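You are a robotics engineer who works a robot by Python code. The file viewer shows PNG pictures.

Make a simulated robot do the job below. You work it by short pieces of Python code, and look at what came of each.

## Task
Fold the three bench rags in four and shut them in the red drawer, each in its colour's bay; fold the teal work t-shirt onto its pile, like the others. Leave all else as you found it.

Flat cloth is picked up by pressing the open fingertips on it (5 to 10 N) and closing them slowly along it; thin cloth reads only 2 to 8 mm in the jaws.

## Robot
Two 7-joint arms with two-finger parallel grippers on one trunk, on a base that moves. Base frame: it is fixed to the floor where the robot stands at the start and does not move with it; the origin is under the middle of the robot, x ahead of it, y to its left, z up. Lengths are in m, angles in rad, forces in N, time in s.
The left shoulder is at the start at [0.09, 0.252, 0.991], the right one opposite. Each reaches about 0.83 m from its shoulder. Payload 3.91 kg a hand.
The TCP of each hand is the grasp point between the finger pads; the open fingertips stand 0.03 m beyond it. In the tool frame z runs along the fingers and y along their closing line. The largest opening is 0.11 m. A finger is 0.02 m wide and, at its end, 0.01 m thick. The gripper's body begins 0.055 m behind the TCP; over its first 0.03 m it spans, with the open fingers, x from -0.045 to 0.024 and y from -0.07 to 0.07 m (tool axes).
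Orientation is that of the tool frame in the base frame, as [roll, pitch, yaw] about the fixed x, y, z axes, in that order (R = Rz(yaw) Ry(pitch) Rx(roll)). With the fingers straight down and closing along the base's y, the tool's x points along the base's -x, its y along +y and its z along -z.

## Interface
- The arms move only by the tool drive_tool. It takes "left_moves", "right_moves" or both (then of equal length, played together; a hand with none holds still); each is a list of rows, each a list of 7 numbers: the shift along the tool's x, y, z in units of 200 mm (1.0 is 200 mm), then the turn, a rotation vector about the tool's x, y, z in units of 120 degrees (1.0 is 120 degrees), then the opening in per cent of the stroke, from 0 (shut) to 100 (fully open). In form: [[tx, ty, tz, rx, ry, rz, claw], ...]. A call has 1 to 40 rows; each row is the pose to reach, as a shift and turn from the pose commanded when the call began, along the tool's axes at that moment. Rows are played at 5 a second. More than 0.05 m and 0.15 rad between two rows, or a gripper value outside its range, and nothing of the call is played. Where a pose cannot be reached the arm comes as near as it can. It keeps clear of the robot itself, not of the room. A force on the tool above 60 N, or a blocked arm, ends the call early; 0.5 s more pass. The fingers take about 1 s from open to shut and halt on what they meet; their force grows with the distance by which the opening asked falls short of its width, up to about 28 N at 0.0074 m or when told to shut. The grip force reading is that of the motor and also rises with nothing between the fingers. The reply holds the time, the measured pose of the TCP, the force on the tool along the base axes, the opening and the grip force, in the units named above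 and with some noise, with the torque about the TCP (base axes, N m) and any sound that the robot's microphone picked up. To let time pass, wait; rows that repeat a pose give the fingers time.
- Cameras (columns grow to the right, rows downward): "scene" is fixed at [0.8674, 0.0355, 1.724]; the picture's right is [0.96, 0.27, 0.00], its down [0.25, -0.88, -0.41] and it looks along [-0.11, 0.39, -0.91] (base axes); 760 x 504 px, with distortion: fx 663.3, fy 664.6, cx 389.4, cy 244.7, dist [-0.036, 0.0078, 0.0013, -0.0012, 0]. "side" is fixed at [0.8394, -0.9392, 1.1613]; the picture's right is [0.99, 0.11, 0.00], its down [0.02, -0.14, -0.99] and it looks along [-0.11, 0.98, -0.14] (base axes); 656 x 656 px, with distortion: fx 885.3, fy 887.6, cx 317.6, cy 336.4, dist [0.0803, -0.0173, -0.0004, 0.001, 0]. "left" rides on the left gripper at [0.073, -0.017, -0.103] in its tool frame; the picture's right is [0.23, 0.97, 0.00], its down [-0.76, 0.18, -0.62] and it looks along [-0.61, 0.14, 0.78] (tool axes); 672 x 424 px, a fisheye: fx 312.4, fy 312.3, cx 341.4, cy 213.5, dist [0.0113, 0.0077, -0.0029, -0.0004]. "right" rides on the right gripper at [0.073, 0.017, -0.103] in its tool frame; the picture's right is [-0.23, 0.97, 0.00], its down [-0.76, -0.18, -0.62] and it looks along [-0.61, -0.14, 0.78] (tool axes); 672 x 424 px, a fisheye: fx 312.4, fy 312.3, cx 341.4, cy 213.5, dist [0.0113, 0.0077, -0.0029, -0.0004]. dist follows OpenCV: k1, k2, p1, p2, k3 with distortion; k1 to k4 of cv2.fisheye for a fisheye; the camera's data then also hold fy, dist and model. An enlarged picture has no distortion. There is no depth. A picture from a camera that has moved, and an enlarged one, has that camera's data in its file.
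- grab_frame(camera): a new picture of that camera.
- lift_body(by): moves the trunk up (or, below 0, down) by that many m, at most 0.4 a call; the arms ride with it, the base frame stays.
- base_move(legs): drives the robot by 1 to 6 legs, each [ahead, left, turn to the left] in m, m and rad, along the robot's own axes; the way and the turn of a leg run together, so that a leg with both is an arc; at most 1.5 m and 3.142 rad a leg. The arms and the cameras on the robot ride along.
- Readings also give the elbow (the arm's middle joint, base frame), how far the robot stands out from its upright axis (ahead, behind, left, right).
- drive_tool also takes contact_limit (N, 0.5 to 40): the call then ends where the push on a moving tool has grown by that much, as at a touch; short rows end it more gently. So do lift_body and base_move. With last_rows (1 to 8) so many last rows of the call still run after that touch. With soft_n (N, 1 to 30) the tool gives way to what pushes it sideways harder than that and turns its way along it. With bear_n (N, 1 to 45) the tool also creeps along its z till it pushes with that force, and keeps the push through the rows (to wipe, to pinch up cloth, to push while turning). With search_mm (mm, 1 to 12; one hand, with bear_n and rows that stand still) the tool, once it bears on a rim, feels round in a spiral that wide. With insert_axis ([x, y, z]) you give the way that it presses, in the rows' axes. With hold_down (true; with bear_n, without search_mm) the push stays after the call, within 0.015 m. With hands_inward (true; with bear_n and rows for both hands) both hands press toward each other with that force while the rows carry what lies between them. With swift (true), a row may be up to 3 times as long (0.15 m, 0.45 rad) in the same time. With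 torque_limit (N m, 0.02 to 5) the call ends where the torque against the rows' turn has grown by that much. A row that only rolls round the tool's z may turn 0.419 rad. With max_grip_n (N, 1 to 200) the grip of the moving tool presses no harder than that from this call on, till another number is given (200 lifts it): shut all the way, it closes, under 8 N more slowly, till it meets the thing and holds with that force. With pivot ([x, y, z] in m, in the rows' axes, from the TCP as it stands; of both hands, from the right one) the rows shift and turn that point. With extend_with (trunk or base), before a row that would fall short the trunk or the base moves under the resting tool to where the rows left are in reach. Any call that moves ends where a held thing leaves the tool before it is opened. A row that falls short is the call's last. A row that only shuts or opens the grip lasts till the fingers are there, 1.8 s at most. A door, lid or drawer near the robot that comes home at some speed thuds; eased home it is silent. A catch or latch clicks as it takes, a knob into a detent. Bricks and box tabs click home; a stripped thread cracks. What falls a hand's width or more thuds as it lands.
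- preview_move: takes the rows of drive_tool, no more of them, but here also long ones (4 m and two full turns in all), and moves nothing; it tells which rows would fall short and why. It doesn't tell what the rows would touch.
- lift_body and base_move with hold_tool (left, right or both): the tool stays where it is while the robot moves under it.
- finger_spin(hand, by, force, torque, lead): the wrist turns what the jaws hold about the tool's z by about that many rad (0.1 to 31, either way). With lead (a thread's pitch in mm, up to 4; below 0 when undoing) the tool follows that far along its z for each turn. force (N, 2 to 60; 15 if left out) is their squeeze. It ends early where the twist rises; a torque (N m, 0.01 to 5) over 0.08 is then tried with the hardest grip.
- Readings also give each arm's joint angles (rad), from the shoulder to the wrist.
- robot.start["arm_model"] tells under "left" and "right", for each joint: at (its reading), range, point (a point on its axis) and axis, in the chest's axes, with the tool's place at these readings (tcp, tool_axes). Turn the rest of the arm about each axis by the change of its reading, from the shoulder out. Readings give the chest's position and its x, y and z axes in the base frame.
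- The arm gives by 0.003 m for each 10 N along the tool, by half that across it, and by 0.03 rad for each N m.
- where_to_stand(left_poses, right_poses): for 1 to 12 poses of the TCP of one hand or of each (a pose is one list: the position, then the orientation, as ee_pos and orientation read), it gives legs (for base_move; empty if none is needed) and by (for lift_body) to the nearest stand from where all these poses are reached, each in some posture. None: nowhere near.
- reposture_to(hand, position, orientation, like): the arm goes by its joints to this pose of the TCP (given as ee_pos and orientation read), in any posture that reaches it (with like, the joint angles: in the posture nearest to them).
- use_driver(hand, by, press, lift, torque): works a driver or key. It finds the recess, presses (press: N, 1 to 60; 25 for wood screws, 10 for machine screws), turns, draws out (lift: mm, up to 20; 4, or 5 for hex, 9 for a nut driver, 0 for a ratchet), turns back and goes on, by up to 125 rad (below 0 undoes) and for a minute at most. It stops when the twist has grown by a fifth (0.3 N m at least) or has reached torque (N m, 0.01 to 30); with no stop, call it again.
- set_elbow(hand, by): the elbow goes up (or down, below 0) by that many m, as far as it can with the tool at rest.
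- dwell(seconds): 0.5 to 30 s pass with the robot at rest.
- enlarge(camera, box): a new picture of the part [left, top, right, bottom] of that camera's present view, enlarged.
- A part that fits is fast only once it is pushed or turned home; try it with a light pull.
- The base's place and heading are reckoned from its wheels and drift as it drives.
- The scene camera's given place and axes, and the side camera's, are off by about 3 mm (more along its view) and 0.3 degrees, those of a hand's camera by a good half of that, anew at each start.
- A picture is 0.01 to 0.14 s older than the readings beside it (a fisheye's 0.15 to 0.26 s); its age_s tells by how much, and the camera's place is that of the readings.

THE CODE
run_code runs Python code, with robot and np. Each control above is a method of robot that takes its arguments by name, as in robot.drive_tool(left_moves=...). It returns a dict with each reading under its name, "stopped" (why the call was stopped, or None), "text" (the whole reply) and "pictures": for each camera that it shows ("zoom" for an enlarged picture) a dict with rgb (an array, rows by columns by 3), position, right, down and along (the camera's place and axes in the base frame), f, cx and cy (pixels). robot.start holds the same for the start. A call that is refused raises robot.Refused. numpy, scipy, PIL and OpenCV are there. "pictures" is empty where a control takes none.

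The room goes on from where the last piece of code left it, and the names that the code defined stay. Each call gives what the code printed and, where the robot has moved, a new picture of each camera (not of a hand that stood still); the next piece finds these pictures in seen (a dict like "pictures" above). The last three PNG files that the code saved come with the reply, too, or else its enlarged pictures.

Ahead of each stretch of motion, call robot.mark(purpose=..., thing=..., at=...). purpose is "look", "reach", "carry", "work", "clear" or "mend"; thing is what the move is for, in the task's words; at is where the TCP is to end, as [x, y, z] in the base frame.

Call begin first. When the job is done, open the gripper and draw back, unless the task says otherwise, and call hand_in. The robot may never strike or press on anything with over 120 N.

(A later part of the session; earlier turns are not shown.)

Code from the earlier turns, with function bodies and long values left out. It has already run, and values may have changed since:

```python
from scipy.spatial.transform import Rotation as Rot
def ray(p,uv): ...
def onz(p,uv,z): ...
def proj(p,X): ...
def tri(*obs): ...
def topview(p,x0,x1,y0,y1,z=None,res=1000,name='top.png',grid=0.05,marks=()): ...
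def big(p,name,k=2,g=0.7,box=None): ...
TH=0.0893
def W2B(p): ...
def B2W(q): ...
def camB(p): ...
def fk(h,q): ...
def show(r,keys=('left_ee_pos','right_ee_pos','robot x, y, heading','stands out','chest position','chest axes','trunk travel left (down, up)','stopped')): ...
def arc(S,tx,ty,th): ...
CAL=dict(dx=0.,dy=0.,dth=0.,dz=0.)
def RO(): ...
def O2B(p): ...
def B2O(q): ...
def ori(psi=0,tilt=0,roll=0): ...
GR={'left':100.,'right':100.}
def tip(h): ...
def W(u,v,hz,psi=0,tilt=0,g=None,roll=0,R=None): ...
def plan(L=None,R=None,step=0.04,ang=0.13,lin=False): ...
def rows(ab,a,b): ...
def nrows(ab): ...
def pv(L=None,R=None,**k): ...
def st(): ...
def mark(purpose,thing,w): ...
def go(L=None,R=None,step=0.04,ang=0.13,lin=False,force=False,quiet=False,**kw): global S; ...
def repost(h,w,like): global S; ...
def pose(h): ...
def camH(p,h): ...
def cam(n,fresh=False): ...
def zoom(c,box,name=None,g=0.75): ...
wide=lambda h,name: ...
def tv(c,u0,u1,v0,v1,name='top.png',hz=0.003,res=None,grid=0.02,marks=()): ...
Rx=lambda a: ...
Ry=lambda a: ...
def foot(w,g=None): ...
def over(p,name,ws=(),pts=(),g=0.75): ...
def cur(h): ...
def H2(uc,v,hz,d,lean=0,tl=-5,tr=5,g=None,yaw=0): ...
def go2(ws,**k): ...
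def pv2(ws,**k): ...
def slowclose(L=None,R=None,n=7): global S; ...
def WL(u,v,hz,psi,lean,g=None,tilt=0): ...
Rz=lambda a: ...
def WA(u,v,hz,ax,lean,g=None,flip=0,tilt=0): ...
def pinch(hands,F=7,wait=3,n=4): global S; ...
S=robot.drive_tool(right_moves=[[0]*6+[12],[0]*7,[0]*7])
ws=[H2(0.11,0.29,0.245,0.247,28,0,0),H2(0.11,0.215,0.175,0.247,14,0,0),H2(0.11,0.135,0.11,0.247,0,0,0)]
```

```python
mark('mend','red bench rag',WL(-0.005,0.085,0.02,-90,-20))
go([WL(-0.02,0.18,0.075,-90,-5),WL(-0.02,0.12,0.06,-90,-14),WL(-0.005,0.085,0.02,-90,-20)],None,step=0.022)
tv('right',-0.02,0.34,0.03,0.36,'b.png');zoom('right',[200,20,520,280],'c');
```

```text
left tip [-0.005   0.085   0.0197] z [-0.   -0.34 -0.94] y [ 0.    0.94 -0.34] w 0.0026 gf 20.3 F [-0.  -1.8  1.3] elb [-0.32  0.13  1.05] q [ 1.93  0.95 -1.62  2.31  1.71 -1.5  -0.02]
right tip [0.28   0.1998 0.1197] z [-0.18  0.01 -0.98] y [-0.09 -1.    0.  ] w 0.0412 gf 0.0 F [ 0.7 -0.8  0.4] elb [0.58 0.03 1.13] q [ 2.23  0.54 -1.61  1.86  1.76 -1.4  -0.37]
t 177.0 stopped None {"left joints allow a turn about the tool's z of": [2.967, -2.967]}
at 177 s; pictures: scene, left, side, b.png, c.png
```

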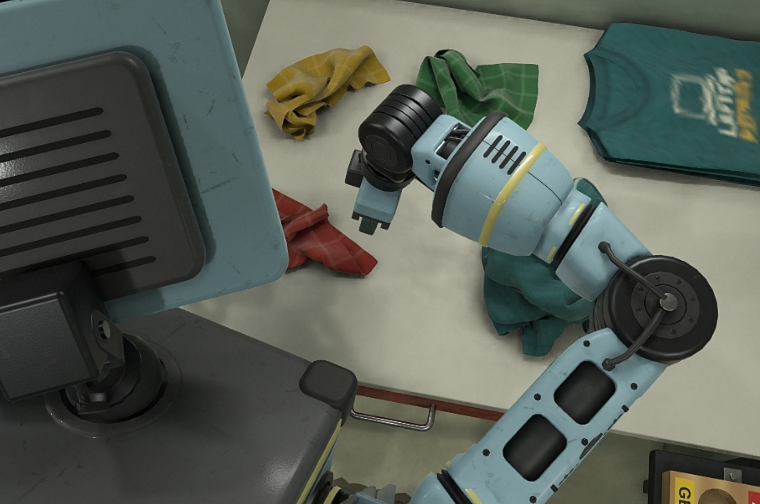

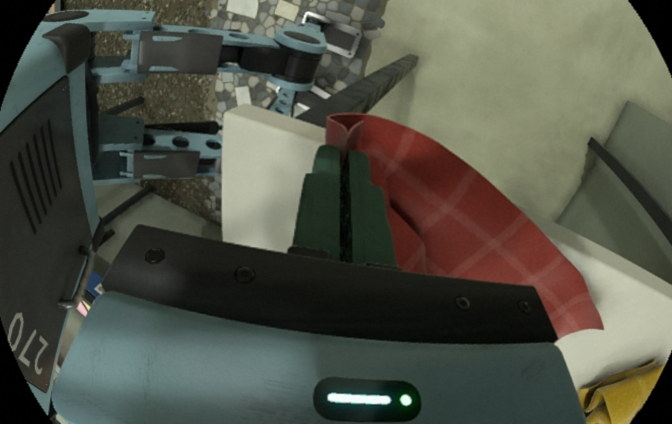

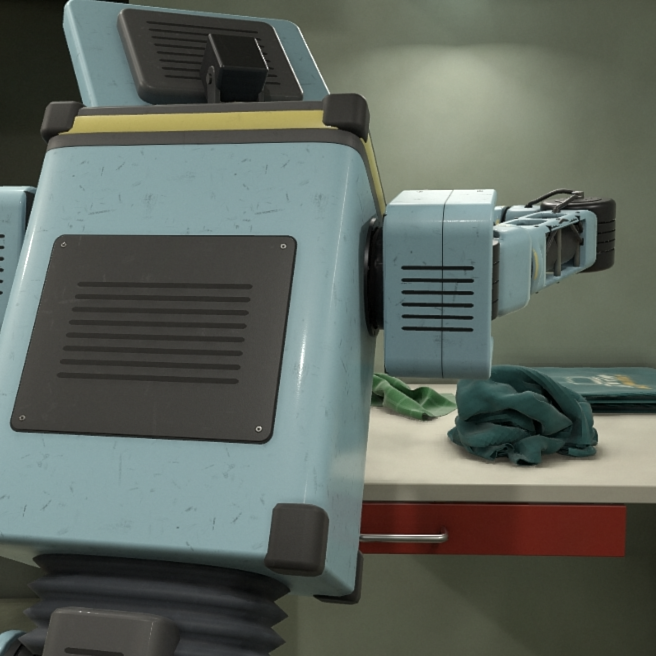

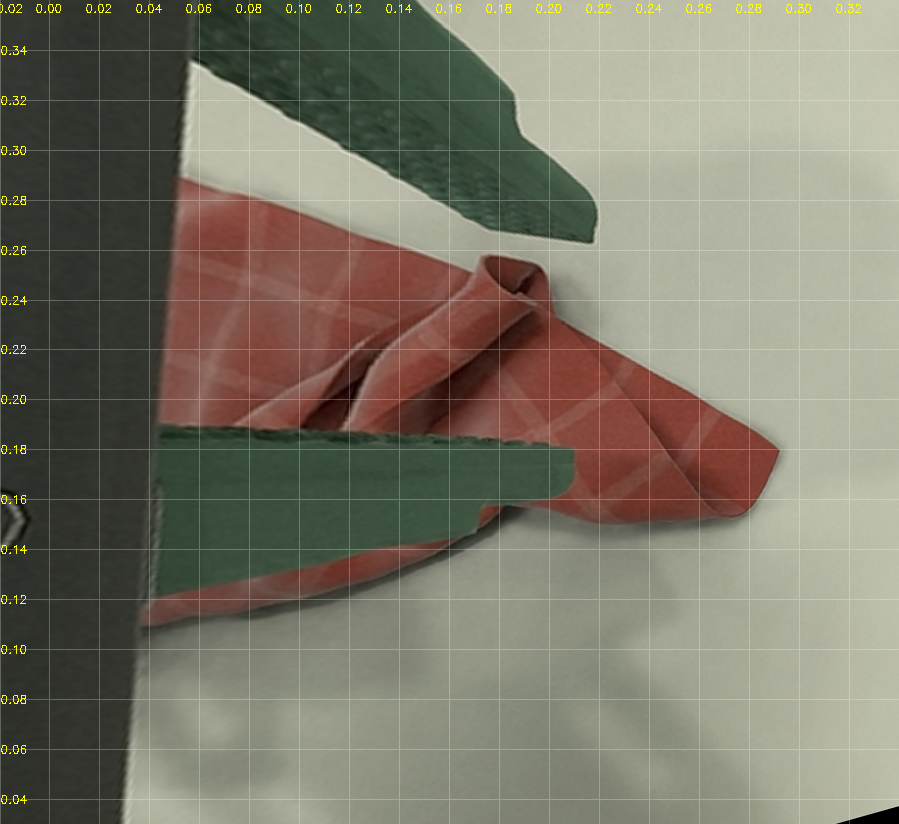

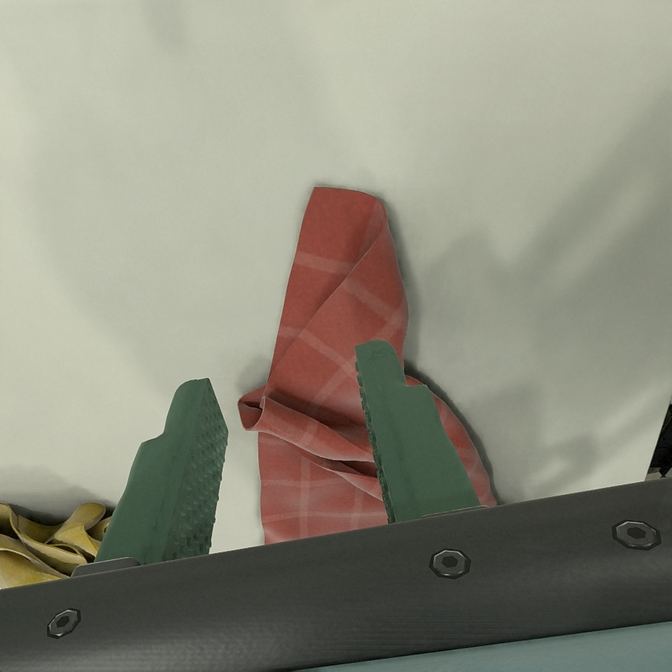

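```python
wl=W(0.04,0.26,0.07,-108,0,0.042);wr=W(0.285,0.168,0.05,62,0,0.044)
mark('mend','red bench rag',wl)
go([WL(-0.005,0.085,0.022,-90,-20,0.036),WL(-0.005,0.11,0.06,-90,-15,0.042),wl],[None,W(0.283,0.19,0.10,78,6),wr],step=[0.001,0.02,0.035])
tv('left',-0.04,0.14,0.16,0.34,'a.png');tv('right',0.17,0.35,0.09,0.27,'b.png');
```

```text
left tip [0.0398 0.2609 0.0706] z [-0.   -0.01 -1.  ] y [ 0.31  0.95 -0.01] w 0.0418 gf 0.1 F [ 0.4 -2.5  1.8] elb [-0.27  0.17  1.09] q [ 2.08  0.75 -1.56  1.92  1.56 -1.58 -0.52]
right tip [0.2848 0.1681 0.0503] z [ 0. -0. -1.] y [-0.47 -0.88 -0.  ] w 0.0441 gf 0.1 F [ 0.7 -0.3  0.8] elb [0.56 0.05 1.12] q [ 2.21  0.47 -1.77  1.96  1.61 -1.4   0.19]
t 179.3 stopped None {"left joints allow a turn about the tool's z of": [2.443, -3.491], "right joints allow a turn about the tool's z of": [2.793, -3.142]}
at 179 s; pictures: scene, right, left, side, a.png, b.png
```

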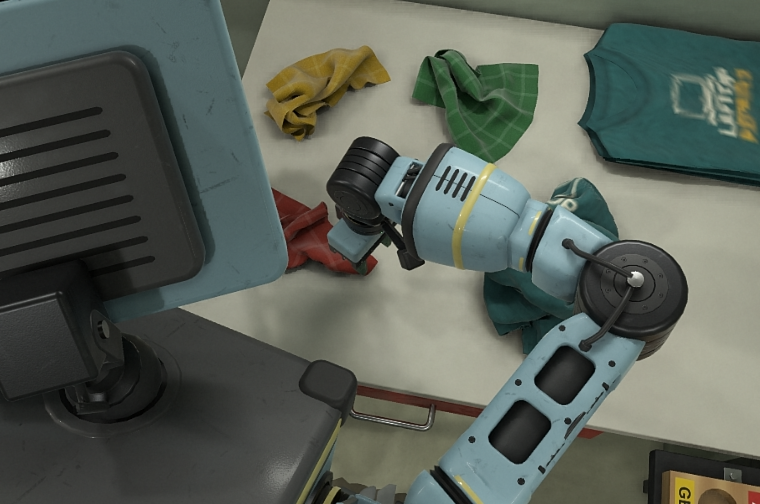

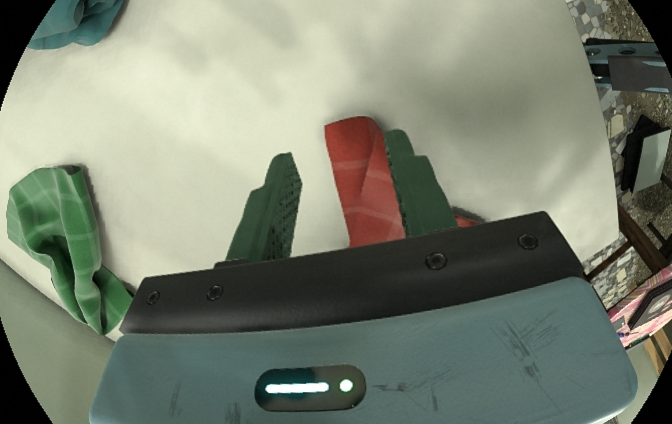

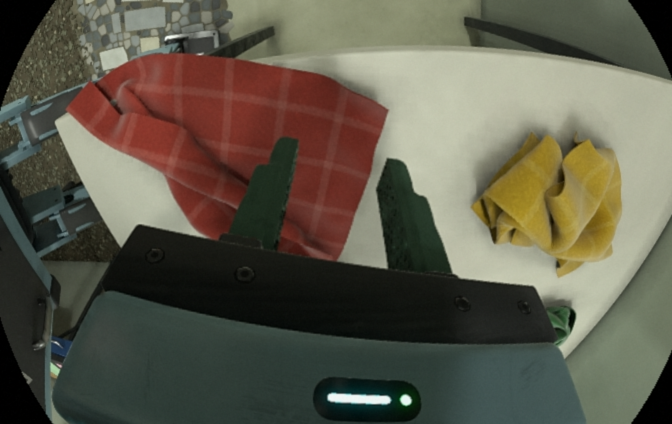

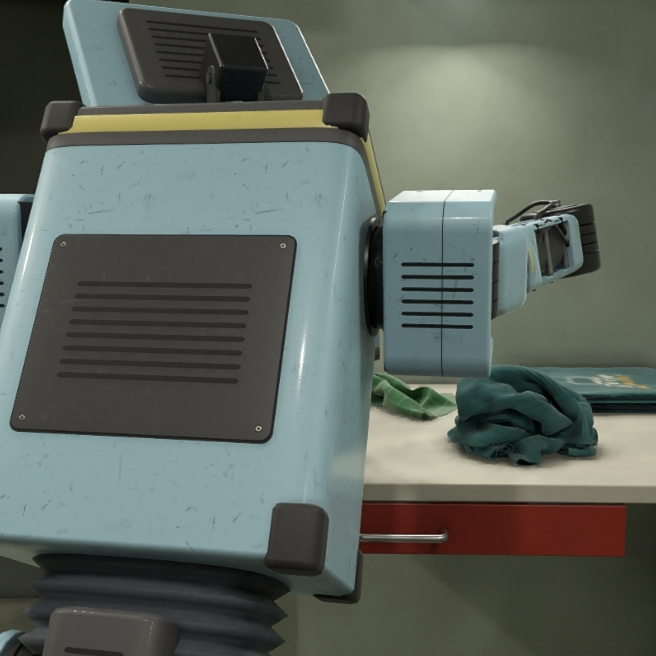

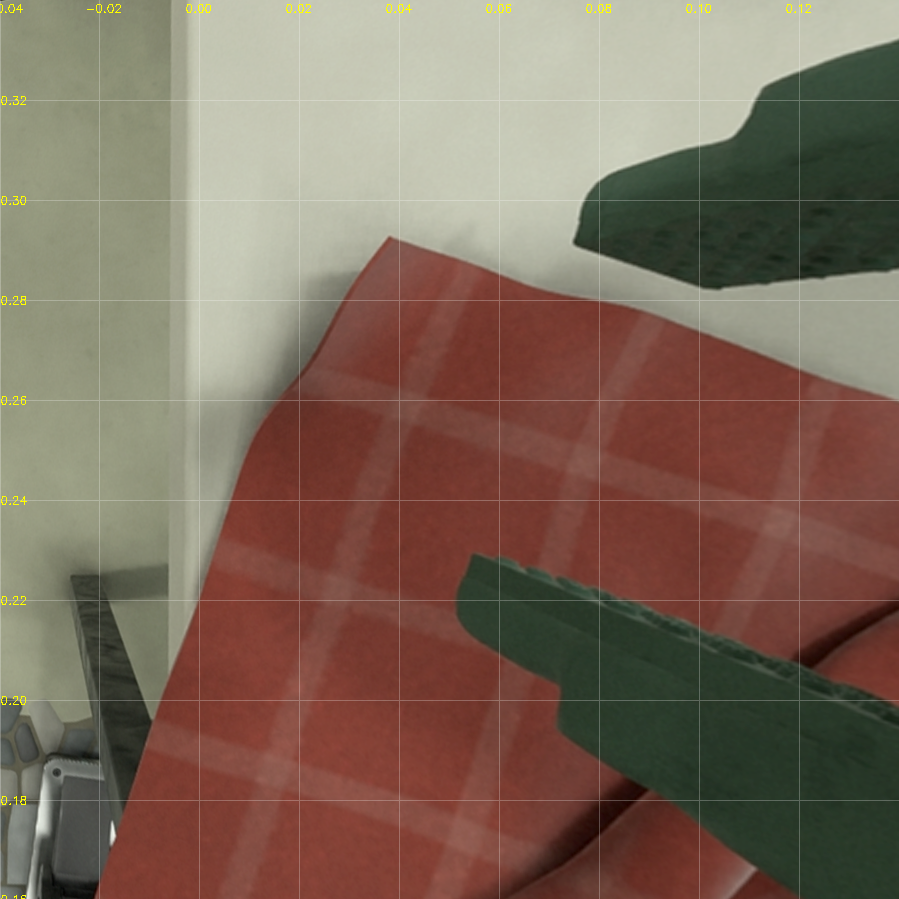

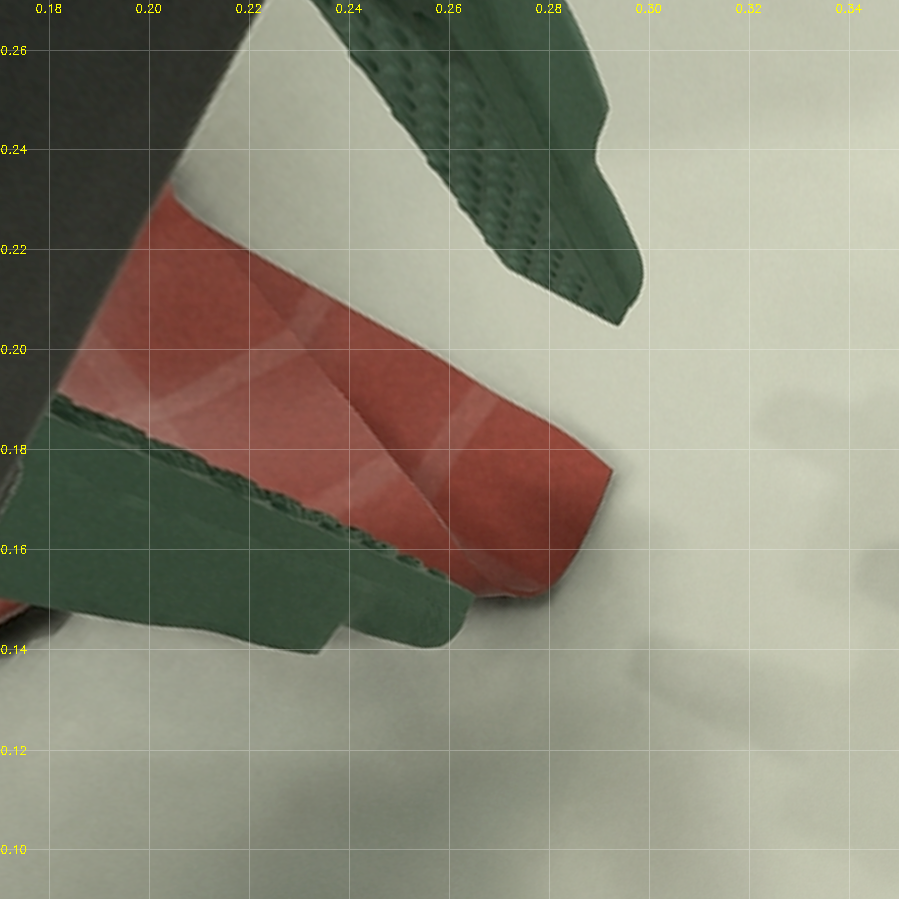

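```python
wl=W(0.0405,0.261,0.005,-109,0,0.04);wr=W(0.2805,0.164,0.005,59,0,0.046)
mark('mend','red bench rag',wl)
go([wl],[wr],step=0.02,quiet=True)
pinch(['left','right'],F=7)
zoom('left',[220,40,460,260],'a');zoom('right',[220,40,460,260],'b');
```

```text
left tip [0.0408 0.2603 0.0017] z [ 0.01  0.01 -1.  ] y [0.32 0.95 0.01] w 0.0023 gf 28.3 F [-0.1 -2.4  5.3] elb [-0.27  0.17  1.05] q [ 1.95  0.75 -1.6   1.9   1.42 -1.47 -0.53]
right tip [0.2799 0.1628 0.0012] z [-0.  0. -1.] y [-0.51 -0.86 -0.  ] w 0.002 gf 27.9 F [-0.1 -3.   9.7] elb [0.56 0.05 1.09] q [ 2.11  0.46 -1.82  1.95  1.49 -1.34  0.27]
t 183.7 stopped None {'left_mean force': [0.51, -3.06, 5.85], 'right_mean force': [1.29, -0.59, 6.33], "left joints allow a turn about the tool's z of": [2.443, -3.491], "right joints allow a turn about the tool's z of": [2.793, -3.142]}
at 184 s; pictures: scene, right, left, side, a.png, b.png
```

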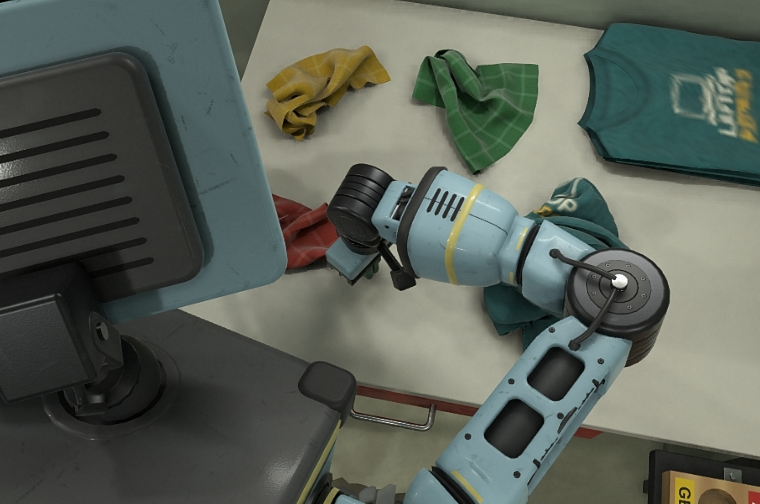

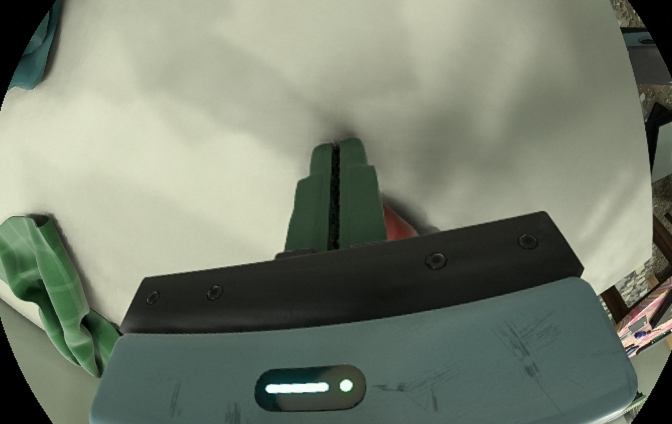

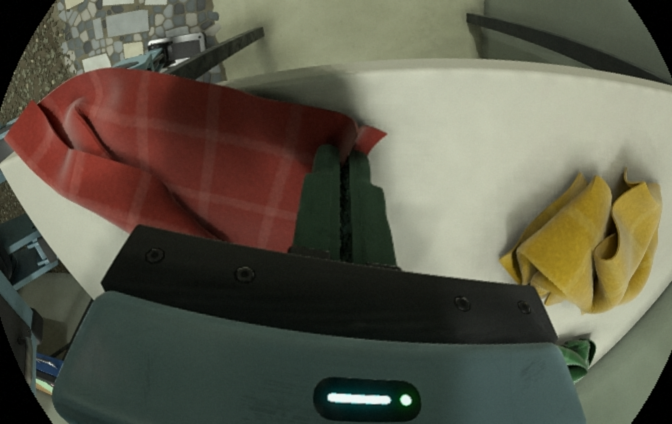

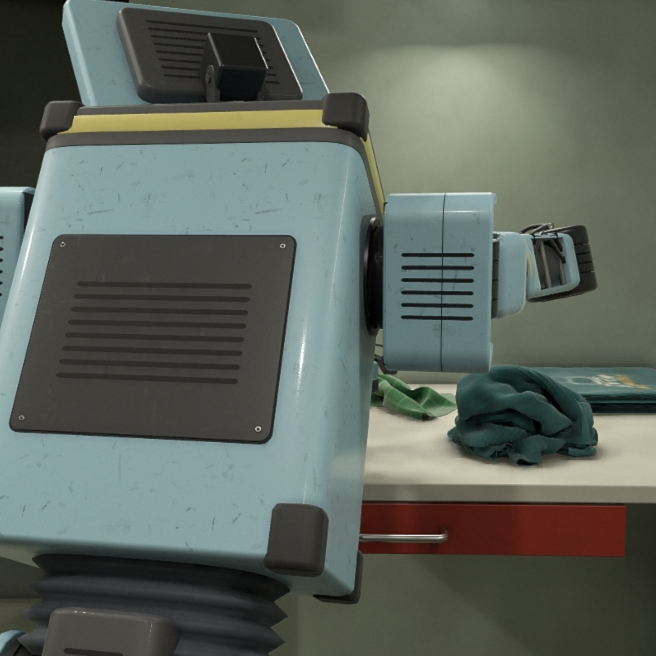

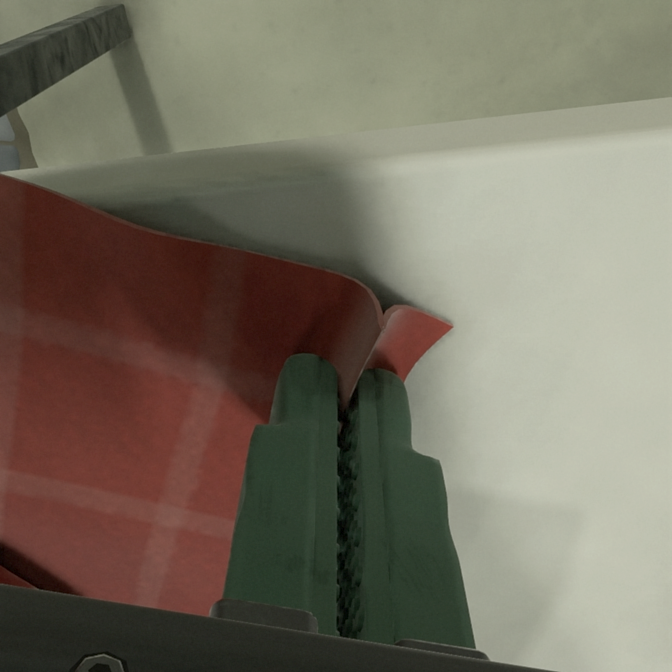

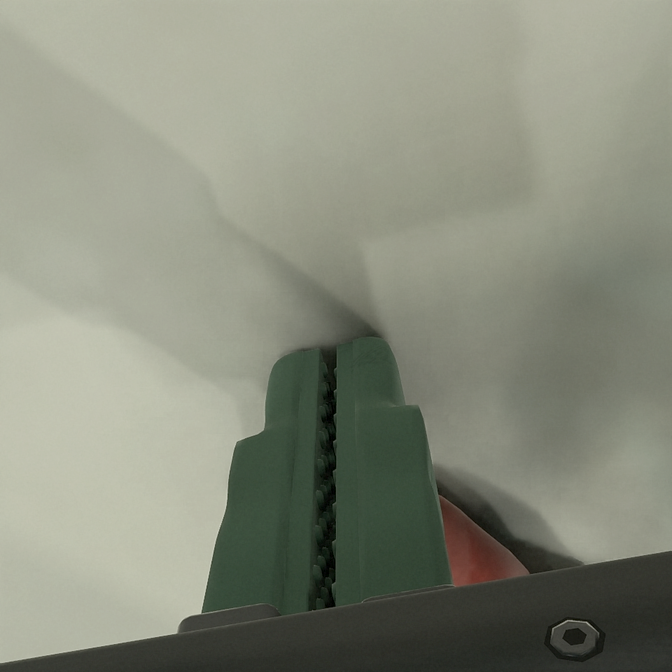

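```python
ws=[H2(0.16,0.255,0.06,0.258,5,0,0,yaw=-14),H2(0.14,0.30,0.17,0.262,20,0,0,yaw=-4),H2(0.12,0.30,0.30,0.266,35,0,0)]
mark('mend','red bench rag',ws[-1][0])
go2(ws,step=0.03)
zoom('left',[100,10,440,280],'a');zoom('right',[240,10,580,280],'b');
```

```text
left tip [-0.0129  0.3015  0.2974] z [-0.    0.57 -0.82] y [0.   0.82 0.57] w 0.0026 gf 27.6 F [ 0.8 -2.4  1.9] elb [-0.31  0.13  1.17] q [ 2.44  0.9  -1.35  2.11  1.4  -1.78 -0.23]
right tip [0.2531 0.3016 0.2972] z [-0.    0.58 -0.82] y [ 0.   -0.82 -0.58] w 0.002 gf 28.2 F [ 0.5 -0.4  0.2] elb [0.52 0.04 1.23] q [ 2.56  0.36 -1.57  1.74  1.45 -1.43 -0.37]
t 186.8 stopped None {"left joints allow a turn about the tool's z of": [2.793, -3.142], "right joints allow a turn about the tool's z of": [3.316, -2.618]}
at 189 s; pictures: scene, right, left, side, a.png, b.png
```

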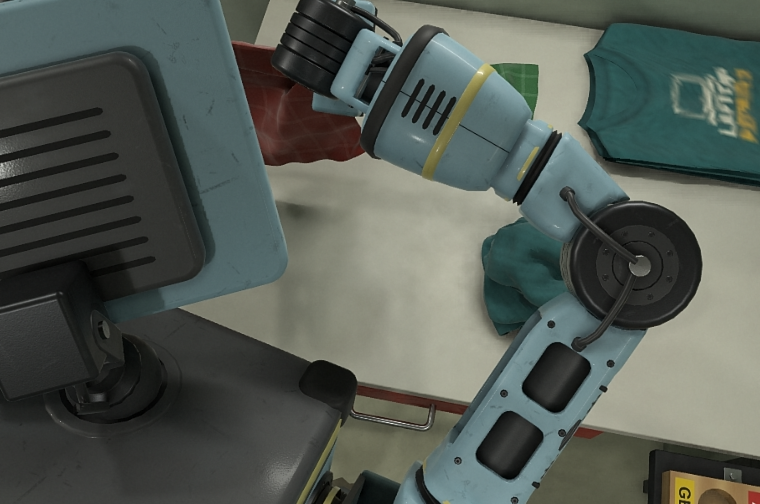

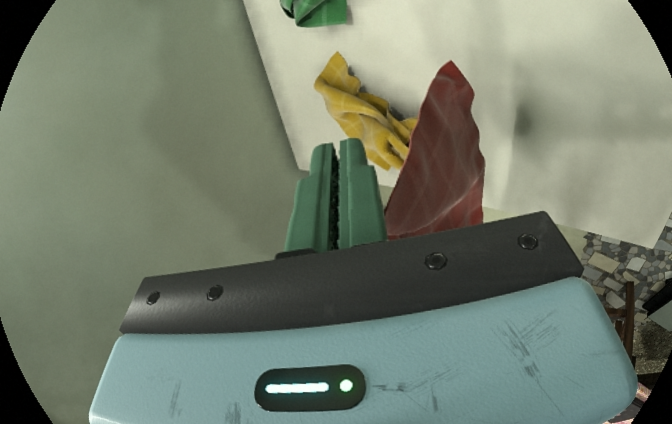

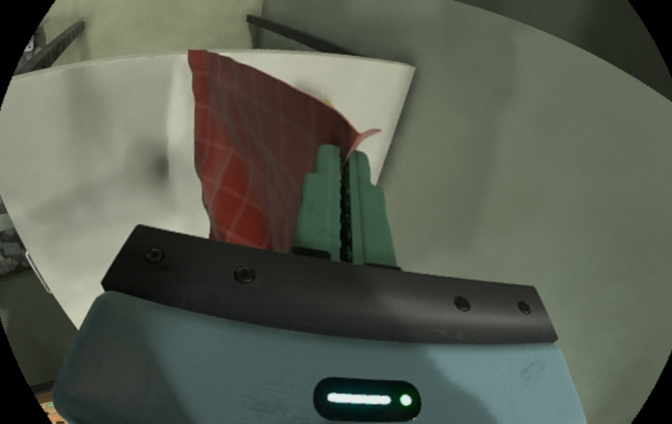

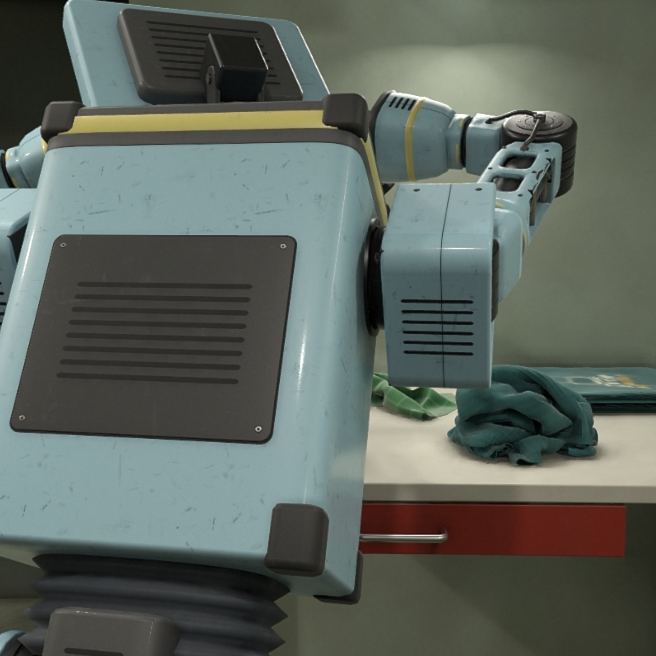

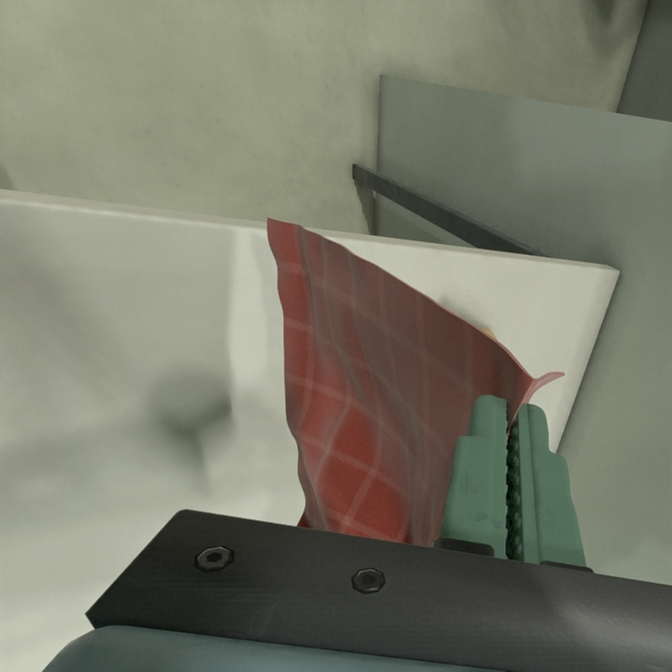

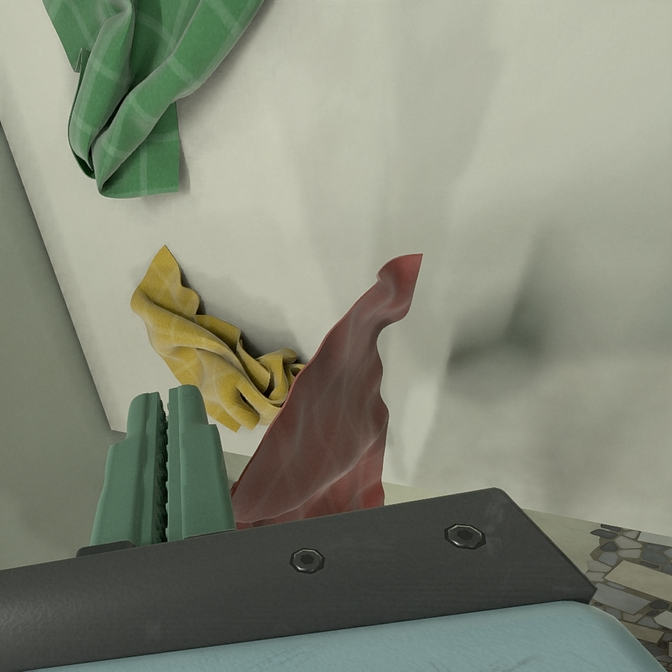

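```python
ws=[H2(0.118,0.305,0.255,0.269,28,0,0),H2(0.118,0.22,0.18,0.269,14,0,0),H2(0.118,0.135,0.115,0.269,0,0,0)]
mark('work','red bench rag',ws[-1][0])
go2(ws,step=0.02)
tv('left',-0.08,0.32,0.05,0.40,'a.png');tv('right',-0.08,0.32,0.05,0.40,'b.png');zoom('left',[300,60,560,280],'c');
```

```text
left tip [-0.0157  0.1358  0.1137] z [ 0.    0.01 -1.  ] y [-0.    1.    0.01] w 0.0023 gf 28.0 F [ 1.  -1.9  1.4] elb [-0.34  0.13  1.1 ] q [ 2.13  1.   -1.45  2.43  1.69 -1.66  0.06]
right tip [0.2519 0.1336 0.1161] z [-0.  0. -1.] y [-0. -1. -0.] w 0.002 gf 28.3 F [ 0.2 -0.5  0.6] elb [0.55 0.05 1.15] q [ 2.3   0.43 -1.65  2.05  1.74 -1.49 -0.16]
t 193.2 stopped None {"left joints allow a turn about the tool's z of": [2.967, -2.967], "right joints allow a turn about the tool's z of": [3.491, -2.793]}
at 194 s; pictures: scene, right, left, side, a.png, b.png, c.png
```

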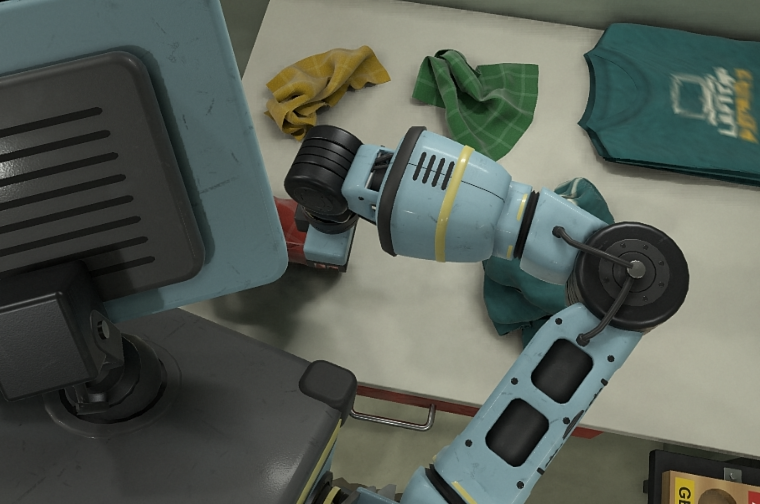

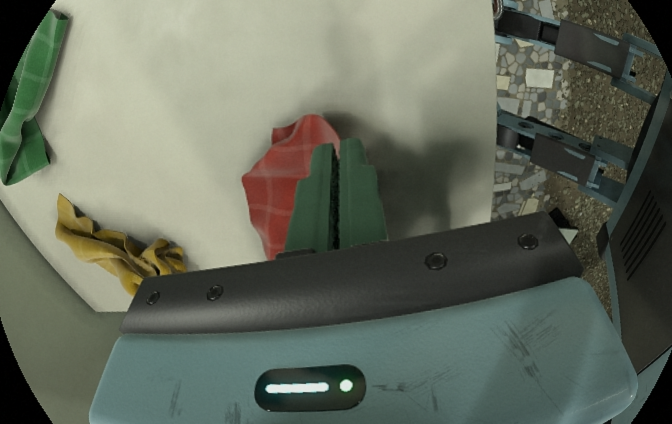

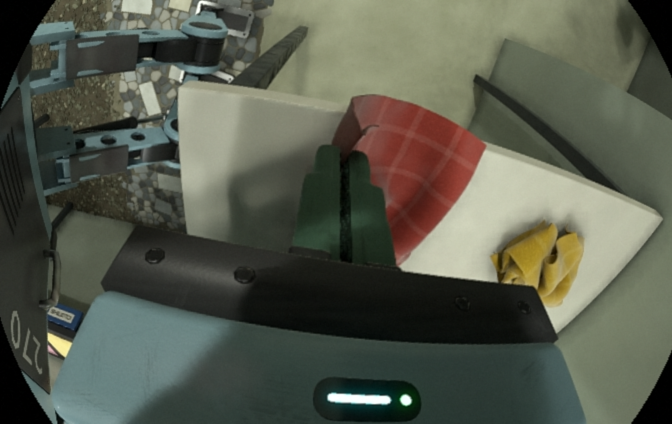

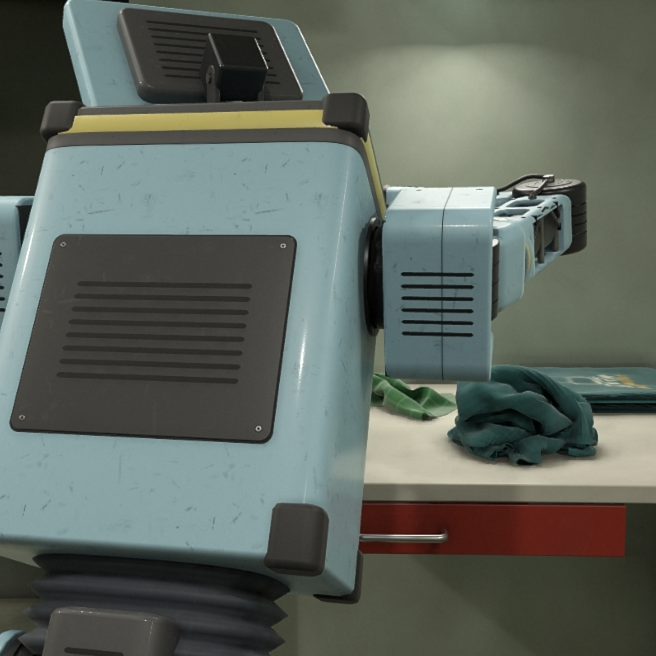

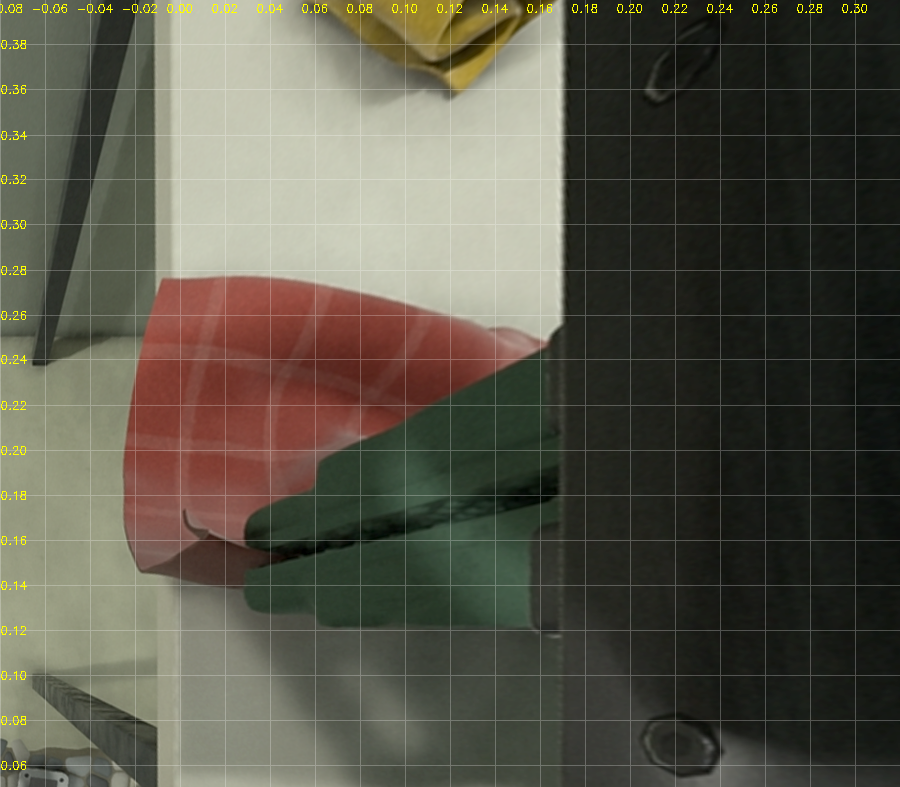

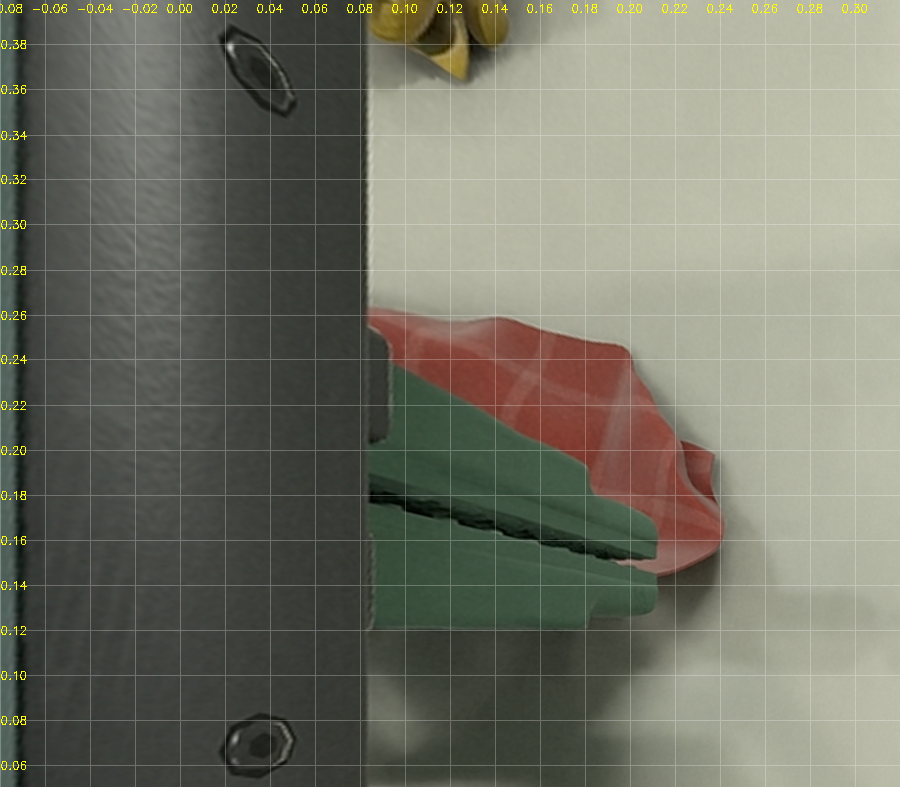

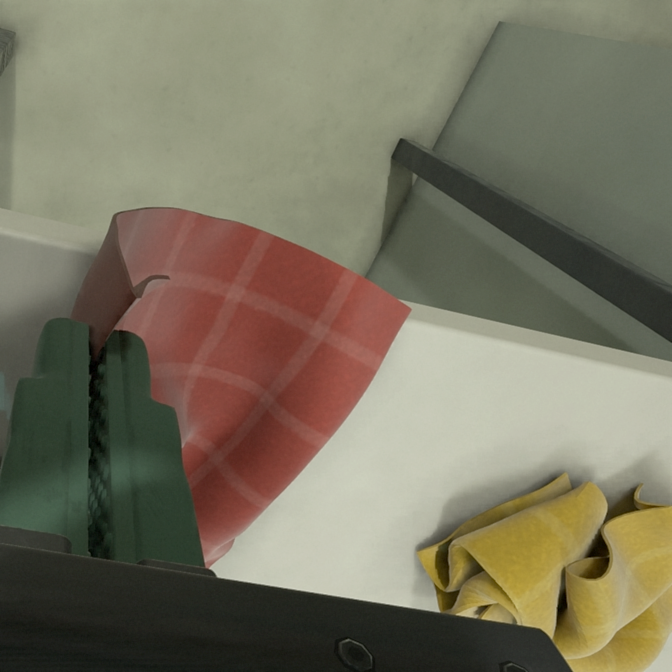

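```python
zoom('right',[220,90,380,270],'a');zoom('scene',[240,170,380,290],'b');
```

```text
at 194 s; pictures: a.png, b.png
```

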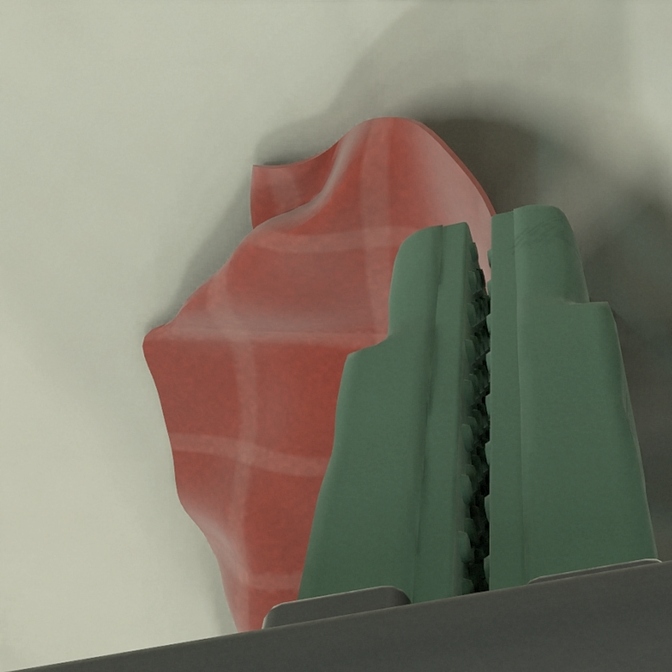

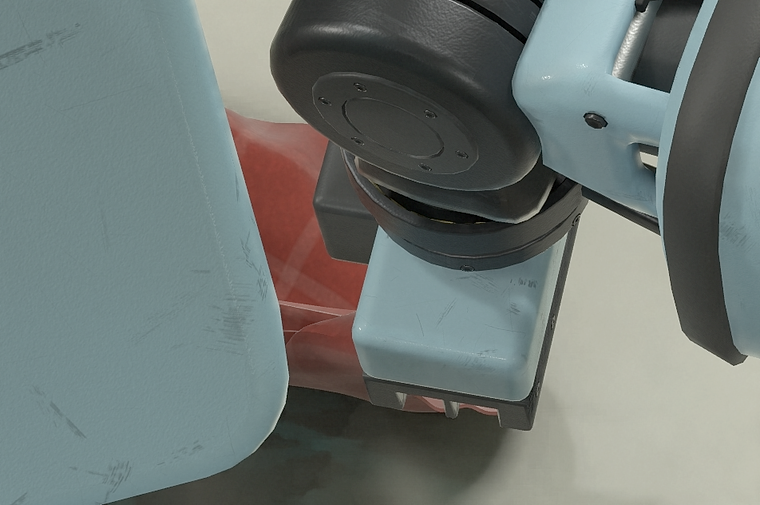

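```python
ws=[H2(0.118,0.215,0.21,0.268,18,0,0),H2(0.118,0.285,0.29,0.268,35,0,0)]
mark('mend','red bench rag',ws[-1][0])
go2(ws,step=0.035,quiet=True)
def base_to(u,v,deg,**k):
    global S
    t=B2O([u,v,0]);th=TH+np.pi/2+np.radians(deg)-CAL['dth']
    S=robot.base_move(legs=[arc(S,t[0],t[1],th)],**k);print('base',where(),S['stopped'],S.get('cut short'))
def where():
    x,y,h=S['robot x, y, heading'];p=O2B([x,y,0]);return np.round([p[0],p[1],np.degrees(h+CAL['dth']-TH-np.pi/2)],3)
print(where())
base_to(0.117,-0.42,-10);st()
zoom('left',[100,10,440,280],'a');zoom('right',[240,10,580,280],'b');
```

```text
[  0.114  -0.247 -12.152]
base [ 0.118 -0.425 -9.918] None None
left tip [-0.0323  0.1047  0.2915] z [-0.02  0.57 -0.82] y [-0.02  0.82  0.57] w 0.0023 gf 28.2 F [ 1.2 -2.7  1.6] elb [-0.33 -0.06  1.17] q [ 2.43  0.92 -1.33  2.18  1.41 -1.79 -0.19]
right tip [0.2365 0.115  0.2891] z [-0.02  0.57 -0.82] y [ 0.03 -0.82 -0.57] w 0.002 gf 27.7 F [ 0.6 -0.4  0.7] elb [ 0.52 -0.13  1.23] q [ 2.56  0.38 -1.56  1.8   1.45 -1.44 -0.32]
t 197.7 stopped None {}
at 200 s; pictures: scene, right, left, side, a.png, b.png
```

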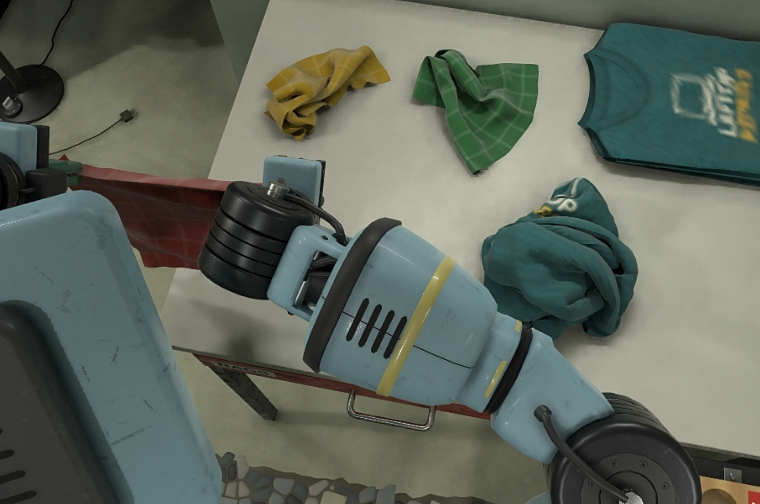

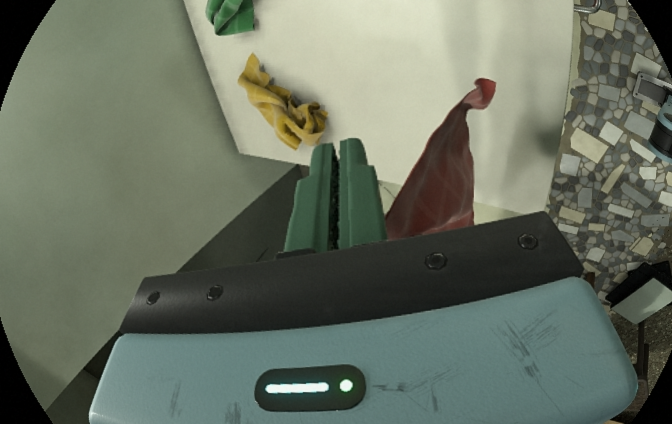

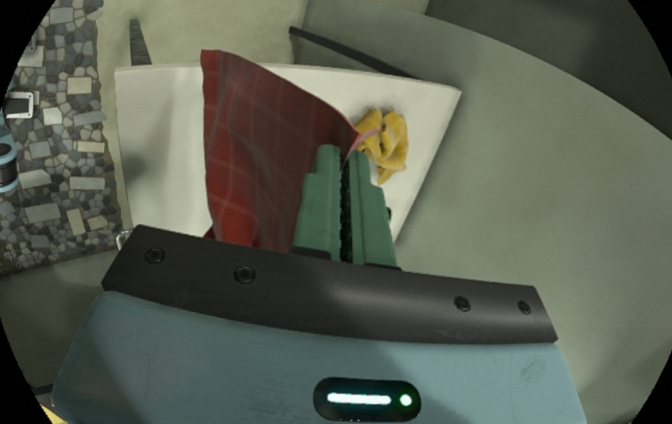

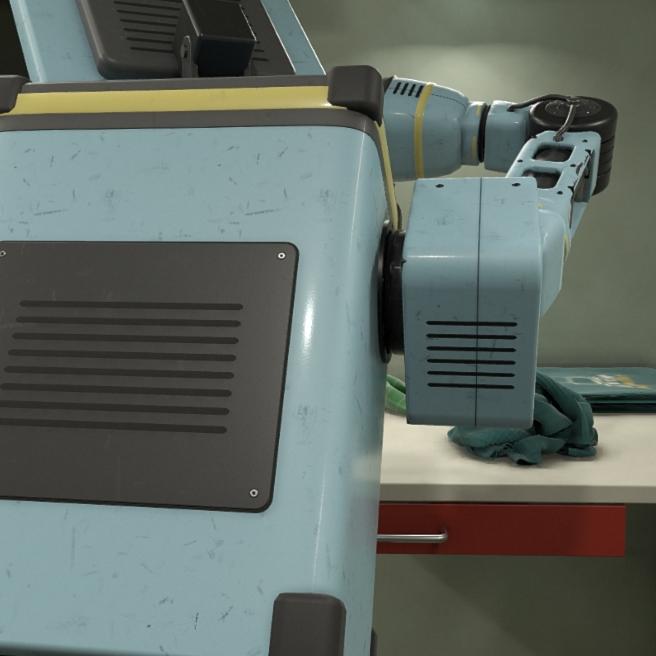

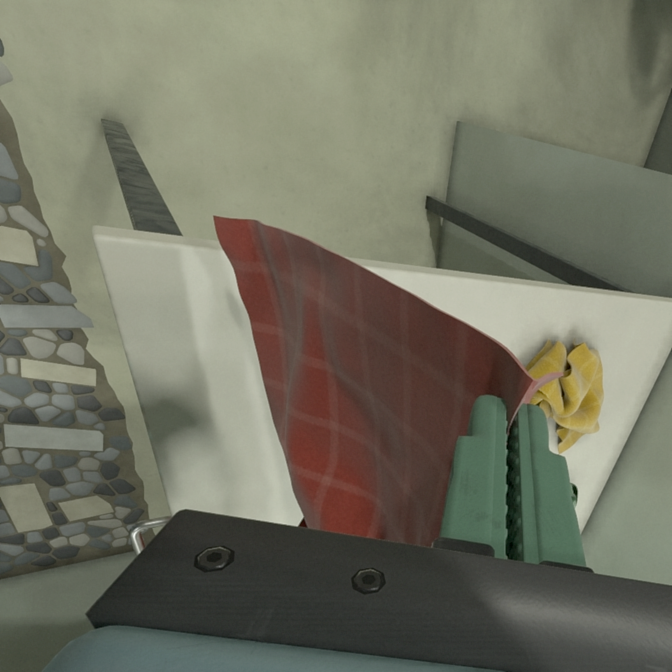

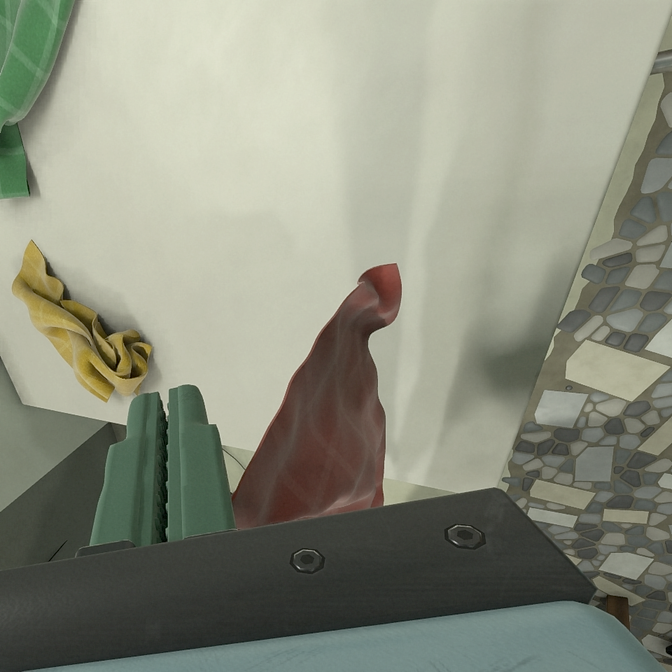

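```python
def play(ws,**kw):
    "one row per waypoint pair"
    global S
    ab={}
    for i,h in enumerate(('left','right')):
        if ws[0][i] is None: continue
        p,R=pose(h);ab[h]=(np.array([p]+[w[i][0] for w in ws]),Rot.from_matrix([R]+[w[i][1] for w in ws]),np.array([GR[h]]*(len(ws)+1)))
    r=rows(ab,0,len(ws));t=robot.preview_move(**r)['text']
    if 'every row' not in t: print(t);raise RuntimeError('reach')
    S=robot.drive_tool(**r,**kw);st()
path=[(0.11,0.29,35),(0.11,0.29,35),(0.11,0.29,35),(0.165,0.292,38),(0.245,0.285,42),(0.205,0.20,32),(0.145,0.145,20),(0.10,0.12,10),(0.075,0.11,4),(0.07,0.11,0)]
ws=[H2(0.112 if i<1 else 0.118,v,h,0.269,l,0,0) for i,(v,h,l) in enumerate(path)]
mark('work','red bench rag',ws[-1][0])
play(ws,swift=True)
tv('left',-0.08,0.32,0.0,0.38,'a.png');tv('right',-0.08,0.32,0.0,0.38,'b.png');
```

```text
left tip [-0.0163  0.0711  0.1096] z [ 0.  0. -1.] y [-0.  1.  0.] w 0.0023 gf 28.3 F [ 0.7 -2.   1.4] elb [-0.32 -0.04  1.1 ] q [ 2.1   0.88 -1.46  2.01  1.62 -1.66 -0.27]
right tip [0.2523 0.0704 0.1102] z [ 0.  0. -1.] y [-0. -1. -0.] w 0.002 gf 27.7 F [ 0.5 -0.6  0.3] elb [ 0.51 -0.09  1.14] q [ 2.26  0.33 -1.68  1.64  1.72 -1.51 -0.45]
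t 204.4 stopped None {"left joints allow a turn about the tool's z of": [2.618, -3.142], "right joints allow a turn about the tool's z of": [3.491, -2.443]}
at 205 s; pictures: scene, right, left, side, a.png, b.png
```

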